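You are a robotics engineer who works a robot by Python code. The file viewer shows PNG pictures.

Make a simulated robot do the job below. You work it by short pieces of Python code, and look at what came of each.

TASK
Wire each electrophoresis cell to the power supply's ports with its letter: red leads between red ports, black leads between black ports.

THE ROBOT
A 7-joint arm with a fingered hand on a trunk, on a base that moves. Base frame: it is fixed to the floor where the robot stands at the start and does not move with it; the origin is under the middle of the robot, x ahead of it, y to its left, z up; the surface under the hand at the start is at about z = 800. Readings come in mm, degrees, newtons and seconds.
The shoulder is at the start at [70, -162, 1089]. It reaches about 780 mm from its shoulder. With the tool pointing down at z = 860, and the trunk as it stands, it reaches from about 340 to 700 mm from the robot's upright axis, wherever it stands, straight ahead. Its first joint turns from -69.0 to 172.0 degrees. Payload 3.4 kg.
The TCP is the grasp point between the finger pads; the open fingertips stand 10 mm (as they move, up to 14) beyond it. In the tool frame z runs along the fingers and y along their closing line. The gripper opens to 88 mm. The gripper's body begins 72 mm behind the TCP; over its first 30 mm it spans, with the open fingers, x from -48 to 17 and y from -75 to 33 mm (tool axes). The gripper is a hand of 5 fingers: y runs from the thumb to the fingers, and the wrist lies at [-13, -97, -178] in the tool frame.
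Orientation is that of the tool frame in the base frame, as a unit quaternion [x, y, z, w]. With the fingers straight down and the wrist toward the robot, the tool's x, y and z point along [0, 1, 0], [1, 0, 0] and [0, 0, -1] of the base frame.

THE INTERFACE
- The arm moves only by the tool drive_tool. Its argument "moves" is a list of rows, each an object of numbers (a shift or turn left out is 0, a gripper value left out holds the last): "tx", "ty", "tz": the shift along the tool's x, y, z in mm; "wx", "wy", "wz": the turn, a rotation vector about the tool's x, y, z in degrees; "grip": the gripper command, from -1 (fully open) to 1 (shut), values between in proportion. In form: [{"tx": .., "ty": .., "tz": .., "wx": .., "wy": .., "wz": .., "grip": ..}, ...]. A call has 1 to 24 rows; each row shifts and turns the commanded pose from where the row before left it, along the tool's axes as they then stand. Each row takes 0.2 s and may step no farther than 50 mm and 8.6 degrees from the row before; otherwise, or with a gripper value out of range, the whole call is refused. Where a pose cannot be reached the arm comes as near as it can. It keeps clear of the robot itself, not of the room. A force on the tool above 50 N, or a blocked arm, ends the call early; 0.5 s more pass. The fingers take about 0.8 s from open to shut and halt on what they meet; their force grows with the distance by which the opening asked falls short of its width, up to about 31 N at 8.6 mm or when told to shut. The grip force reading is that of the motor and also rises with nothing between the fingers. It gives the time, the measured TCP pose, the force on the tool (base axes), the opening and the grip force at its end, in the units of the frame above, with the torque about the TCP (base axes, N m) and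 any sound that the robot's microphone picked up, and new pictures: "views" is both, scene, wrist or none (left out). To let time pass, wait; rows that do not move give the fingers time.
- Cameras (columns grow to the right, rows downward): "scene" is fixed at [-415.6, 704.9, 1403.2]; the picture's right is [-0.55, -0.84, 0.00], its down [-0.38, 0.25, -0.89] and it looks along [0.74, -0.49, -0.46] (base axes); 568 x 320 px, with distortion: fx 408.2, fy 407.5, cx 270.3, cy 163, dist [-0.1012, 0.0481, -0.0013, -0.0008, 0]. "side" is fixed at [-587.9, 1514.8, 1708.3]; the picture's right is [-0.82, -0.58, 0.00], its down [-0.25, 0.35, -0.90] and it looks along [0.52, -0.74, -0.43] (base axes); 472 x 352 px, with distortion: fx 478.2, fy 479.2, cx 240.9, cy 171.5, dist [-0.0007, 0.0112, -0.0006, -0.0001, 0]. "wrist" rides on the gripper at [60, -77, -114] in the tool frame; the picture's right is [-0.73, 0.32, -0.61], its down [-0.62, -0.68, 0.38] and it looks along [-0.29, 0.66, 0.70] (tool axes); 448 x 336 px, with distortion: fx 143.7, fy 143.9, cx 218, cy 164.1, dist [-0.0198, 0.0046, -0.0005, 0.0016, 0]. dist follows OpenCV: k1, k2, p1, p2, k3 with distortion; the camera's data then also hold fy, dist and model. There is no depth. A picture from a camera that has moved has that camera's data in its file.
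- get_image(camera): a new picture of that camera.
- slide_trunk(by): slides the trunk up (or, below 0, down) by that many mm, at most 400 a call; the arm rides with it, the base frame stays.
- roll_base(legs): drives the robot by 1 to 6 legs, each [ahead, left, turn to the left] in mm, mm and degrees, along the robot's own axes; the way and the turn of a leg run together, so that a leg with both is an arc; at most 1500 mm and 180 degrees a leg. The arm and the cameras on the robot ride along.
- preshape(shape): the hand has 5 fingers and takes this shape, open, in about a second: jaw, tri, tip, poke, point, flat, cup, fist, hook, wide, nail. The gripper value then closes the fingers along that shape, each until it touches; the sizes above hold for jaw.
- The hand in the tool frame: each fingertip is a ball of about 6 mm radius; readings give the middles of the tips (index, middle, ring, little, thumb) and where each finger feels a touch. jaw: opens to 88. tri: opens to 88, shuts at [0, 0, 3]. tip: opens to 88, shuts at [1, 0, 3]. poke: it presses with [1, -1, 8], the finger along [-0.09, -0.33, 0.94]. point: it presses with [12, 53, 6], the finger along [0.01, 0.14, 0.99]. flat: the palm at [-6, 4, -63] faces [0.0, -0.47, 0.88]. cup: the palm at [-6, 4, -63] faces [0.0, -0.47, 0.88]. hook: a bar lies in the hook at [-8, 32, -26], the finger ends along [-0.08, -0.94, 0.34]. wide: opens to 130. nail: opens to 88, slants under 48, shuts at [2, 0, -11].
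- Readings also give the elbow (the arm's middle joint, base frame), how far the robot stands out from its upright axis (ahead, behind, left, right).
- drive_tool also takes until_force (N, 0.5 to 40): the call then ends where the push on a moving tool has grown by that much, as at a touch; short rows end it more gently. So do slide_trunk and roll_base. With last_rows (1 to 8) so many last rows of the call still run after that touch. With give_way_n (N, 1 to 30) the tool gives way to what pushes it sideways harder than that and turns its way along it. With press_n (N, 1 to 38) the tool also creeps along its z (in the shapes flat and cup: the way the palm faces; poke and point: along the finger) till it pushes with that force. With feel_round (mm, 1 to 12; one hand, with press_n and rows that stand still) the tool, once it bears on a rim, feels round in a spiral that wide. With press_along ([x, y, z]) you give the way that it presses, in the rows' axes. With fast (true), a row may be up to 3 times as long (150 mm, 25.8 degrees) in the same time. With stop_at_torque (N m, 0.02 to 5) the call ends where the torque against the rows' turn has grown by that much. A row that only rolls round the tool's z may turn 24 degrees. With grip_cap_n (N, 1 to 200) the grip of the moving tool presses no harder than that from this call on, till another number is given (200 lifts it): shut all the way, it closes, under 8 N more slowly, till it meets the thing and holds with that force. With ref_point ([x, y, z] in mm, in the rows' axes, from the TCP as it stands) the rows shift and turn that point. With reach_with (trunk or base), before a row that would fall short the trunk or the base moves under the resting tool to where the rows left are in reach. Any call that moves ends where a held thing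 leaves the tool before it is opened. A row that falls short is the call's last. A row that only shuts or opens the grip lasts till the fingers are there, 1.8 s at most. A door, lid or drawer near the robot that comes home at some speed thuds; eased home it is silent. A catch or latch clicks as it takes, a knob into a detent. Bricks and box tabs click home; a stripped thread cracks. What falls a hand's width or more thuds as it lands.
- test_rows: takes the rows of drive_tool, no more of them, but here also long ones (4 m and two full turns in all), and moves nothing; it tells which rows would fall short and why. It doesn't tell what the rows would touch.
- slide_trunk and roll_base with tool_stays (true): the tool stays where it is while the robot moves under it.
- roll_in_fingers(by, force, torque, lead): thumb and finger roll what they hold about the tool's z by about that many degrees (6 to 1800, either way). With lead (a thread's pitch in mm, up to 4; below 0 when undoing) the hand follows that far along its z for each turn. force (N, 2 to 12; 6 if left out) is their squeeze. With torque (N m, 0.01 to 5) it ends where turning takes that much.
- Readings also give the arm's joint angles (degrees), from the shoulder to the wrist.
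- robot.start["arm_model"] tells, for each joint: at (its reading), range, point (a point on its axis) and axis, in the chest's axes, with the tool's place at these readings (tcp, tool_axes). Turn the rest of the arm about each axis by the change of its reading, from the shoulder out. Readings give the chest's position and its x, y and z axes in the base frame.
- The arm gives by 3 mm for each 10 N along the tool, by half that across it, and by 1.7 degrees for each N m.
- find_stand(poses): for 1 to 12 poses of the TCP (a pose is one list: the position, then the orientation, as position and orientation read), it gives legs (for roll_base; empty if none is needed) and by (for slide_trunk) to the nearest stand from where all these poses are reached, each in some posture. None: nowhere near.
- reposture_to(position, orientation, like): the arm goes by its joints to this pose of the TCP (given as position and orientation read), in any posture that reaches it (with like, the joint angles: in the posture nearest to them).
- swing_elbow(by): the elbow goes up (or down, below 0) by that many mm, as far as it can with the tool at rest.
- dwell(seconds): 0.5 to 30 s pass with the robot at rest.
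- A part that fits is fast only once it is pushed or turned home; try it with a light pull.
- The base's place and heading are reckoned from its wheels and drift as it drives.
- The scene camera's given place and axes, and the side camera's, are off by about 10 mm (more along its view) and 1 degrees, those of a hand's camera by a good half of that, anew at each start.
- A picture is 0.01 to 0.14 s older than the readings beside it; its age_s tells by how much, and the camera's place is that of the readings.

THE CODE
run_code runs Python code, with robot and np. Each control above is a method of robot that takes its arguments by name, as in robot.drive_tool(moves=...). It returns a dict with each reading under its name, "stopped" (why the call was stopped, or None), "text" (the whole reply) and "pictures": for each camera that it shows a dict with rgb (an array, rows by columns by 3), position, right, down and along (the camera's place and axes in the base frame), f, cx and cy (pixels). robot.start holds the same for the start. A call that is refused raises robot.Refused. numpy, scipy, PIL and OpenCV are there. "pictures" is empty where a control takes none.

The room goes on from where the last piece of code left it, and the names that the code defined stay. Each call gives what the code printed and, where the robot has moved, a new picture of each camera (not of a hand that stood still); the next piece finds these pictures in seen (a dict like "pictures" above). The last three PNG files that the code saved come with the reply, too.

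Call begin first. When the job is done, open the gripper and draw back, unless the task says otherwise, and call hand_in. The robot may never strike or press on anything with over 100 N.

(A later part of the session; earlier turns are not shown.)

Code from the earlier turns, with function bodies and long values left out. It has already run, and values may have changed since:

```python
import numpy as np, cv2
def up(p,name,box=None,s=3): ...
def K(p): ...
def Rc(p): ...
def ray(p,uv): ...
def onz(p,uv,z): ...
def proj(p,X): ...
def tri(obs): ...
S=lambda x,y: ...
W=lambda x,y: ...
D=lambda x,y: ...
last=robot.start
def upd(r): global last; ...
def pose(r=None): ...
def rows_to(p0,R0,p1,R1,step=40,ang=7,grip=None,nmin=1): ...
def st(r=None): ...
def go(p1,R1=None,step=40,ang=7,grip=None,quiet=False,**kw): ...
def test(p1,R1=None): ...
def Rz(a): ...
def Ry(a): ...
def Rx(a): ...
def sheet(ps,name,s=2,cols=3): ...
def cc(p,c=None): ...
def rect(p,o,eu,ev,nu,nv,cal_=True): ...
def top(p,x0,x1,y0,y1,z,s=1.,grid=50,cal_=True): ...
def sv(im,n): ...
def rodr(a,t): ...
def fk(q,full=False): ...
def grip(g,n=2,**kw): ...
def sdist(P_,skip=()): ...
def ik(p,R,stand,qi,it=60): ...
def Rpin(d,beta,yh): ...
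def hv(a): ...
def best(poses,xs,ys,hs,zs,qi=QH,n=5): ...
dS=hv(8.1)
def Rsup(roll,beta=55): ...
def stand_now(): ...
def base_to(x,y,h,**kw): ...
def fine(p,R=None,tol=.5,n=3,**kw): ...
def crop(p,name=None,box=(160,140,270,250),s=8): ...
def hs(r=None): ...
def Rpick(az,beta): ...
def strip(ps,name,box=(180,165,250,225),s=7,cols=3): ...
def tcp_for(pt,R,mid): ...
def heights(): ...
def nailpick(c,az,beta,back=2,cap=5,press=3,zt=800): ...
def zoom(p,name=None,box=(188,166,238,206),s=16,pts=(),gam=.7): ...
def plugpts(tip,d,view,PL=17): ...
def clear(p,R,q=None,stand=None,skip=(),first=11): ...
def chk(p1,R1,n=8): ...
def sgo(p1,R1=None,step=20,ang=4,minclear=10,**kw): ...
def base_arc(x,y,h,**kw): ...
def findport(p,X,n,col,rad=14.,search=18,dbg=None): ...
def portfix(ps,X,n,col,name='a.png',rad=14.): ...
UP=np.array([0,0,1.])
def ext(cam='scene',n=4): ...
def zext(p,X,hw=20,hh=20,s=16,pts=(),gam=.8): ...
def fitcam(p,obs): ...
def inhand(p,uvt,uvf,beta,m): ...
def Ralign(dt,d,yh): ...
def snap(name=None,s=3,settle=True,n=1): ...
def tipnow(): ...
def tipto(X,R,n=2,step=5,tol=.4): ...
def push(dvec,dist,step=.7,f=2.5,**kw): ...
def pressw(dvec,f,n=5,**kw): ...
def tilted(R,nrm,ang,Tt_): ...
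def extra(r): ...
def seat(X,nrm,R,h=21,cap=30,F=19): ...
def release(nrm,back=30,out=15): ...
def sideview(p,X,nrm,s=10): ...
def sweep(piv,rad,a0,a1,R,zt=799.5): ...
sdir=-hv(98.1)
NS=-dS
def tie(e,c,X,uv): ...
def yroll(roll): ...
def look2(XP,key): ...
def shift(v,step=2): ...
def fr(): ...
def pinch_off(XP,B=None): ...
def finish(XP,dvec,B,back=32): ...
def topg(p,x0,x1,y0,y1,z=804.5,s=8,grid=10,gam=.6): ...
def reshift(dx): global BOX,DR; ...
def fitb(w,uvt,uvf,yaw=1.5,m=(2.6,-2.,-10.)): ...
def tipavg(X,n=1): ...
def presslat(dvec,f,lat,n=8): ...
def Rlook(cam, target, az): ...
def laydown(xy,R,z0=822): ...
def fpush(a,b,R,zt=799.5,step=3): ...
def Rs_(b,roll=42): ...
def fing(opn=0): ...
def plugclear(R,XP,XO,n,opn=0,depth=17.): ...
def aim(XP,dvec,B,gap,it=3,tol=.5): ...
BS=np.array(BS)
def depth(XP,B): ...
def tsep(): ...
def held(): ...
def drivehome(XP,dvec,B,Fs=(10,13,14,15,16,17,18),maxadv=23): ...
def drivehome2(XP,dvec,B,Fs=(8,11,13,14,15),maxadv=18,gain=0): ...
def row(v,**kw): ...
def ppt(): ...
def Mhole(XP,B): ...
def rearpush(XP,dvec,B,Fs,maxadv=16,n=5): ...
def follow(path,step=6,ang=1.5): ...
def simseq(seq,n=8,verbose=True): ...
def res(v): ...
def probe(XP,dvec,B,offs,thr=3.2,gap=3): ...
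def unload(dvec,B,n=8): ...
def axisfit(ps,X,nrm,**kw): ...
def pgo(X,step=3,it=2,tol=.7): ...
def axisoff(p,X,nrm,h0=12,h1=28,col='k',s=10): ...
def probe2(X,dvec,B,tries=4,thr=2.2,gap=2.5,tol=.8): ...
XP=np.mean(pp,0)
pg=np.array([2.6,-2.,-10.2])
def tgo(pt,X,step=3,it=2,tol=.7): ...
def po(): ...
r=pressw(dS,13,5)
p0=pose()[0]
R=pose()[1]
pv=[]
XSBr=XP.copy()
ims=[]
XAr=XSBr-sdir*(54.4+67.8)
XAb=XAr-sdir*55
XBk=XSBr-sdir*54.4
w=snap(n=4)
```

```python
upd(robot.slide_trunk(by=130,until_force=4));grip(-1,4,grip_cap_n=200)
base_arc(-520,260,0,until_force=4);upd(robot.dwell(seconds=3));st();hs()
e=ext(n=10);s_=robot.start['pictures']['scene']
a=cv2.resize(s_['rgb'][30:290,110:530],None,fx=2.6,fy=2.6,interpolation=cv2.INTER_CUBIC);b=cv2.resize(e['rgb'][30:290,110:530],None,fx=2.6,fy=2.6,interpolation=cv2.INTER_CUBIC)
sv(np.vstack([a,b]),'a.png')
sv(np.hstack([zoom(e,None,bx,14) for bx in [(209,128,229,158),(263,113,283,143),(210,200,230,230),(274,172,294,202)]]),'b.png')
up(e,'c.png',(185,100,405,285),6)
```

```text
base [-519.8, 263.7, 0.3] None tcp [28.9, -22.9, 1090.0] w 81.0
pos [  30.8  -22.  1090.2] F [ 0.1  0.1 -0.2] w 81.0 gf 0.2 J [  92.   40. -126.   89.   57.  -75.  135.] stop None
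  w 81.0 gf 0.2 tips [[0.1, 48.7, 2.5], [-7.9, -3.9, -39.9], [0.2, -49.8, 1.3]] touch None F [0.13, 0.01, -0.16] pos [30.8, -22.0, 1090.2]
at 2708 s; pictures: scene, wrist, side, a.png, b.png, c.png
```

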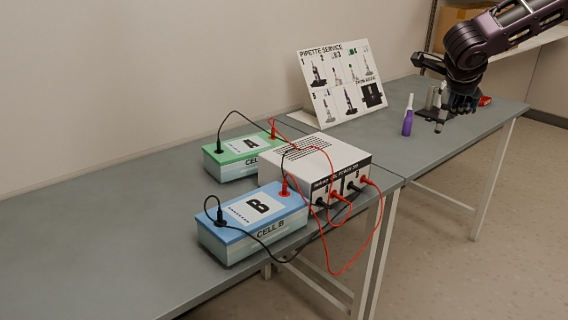

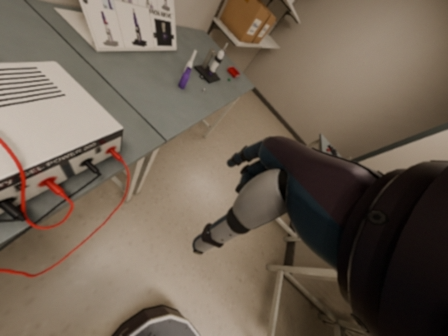

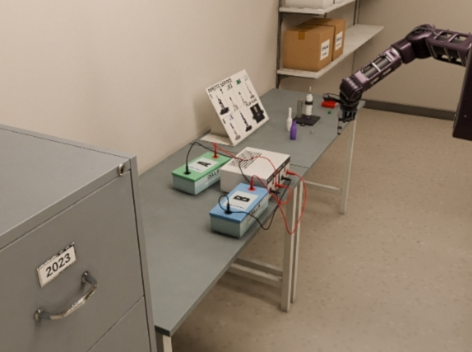

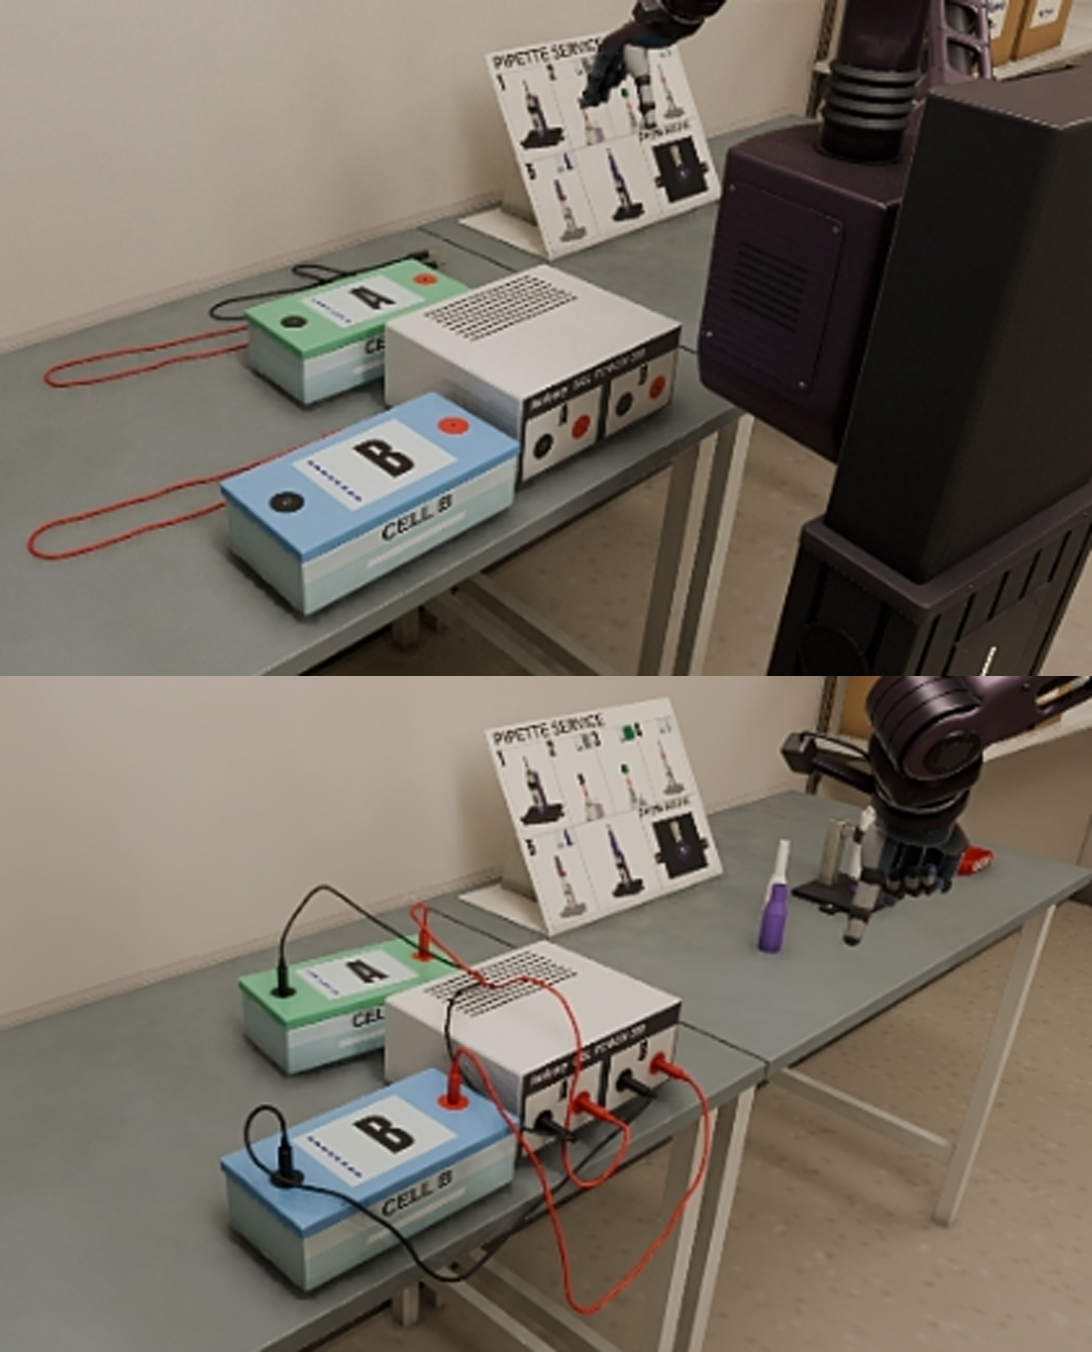

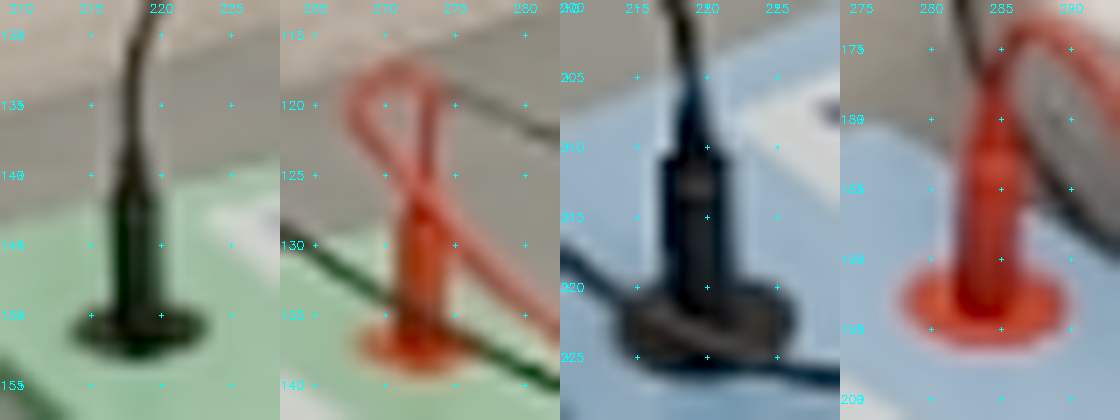

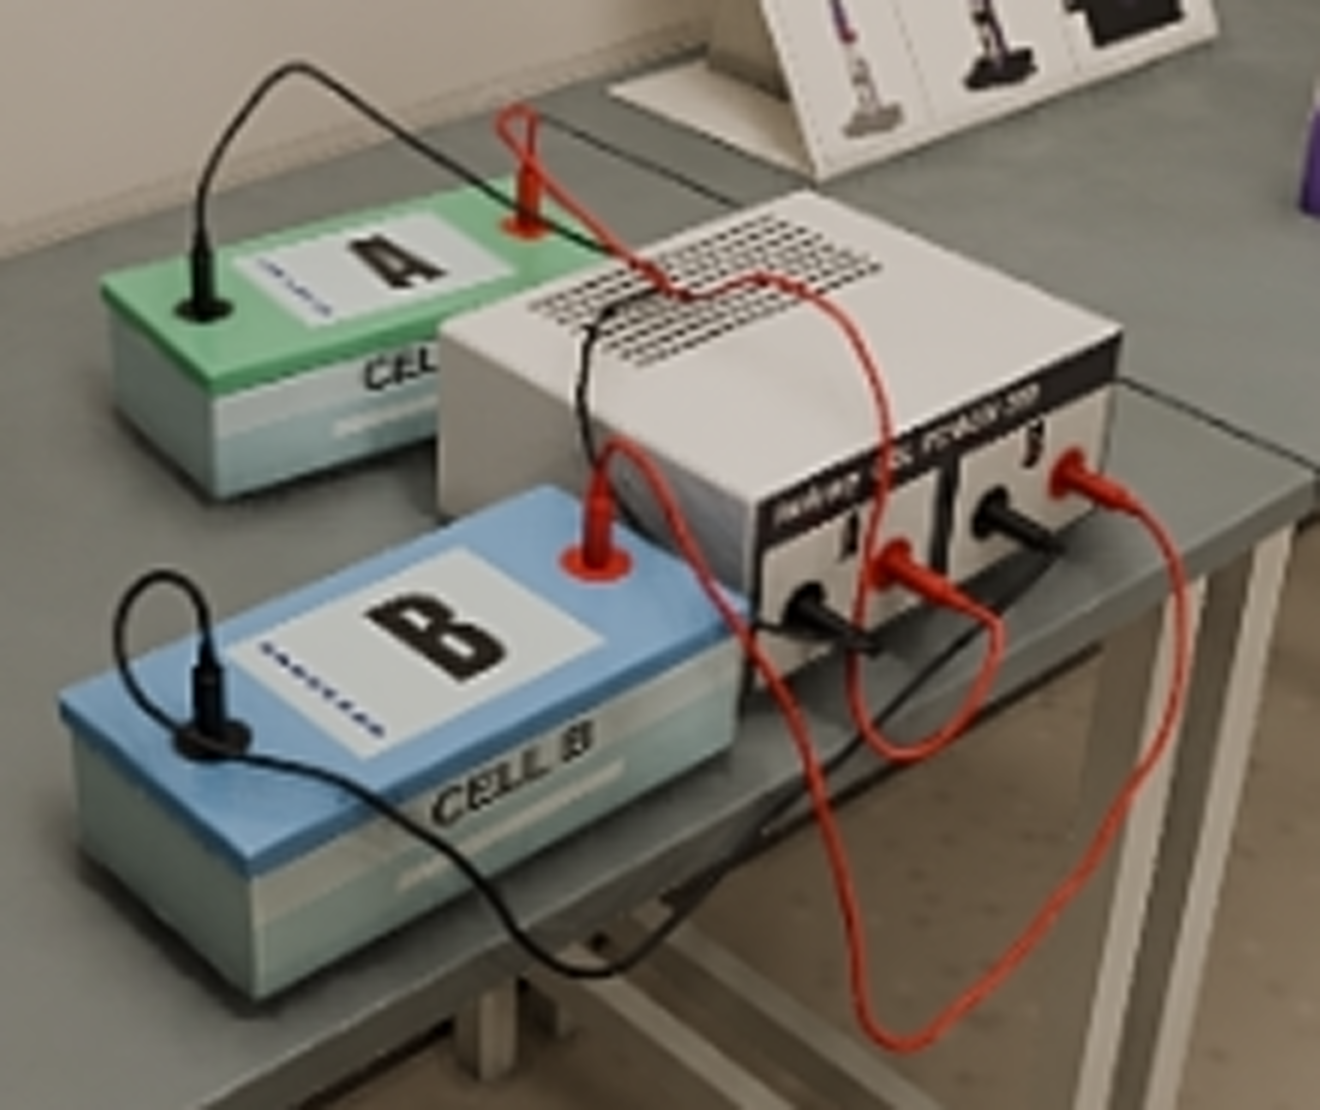

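Request:
hand_in()

```text
Handed in.
```

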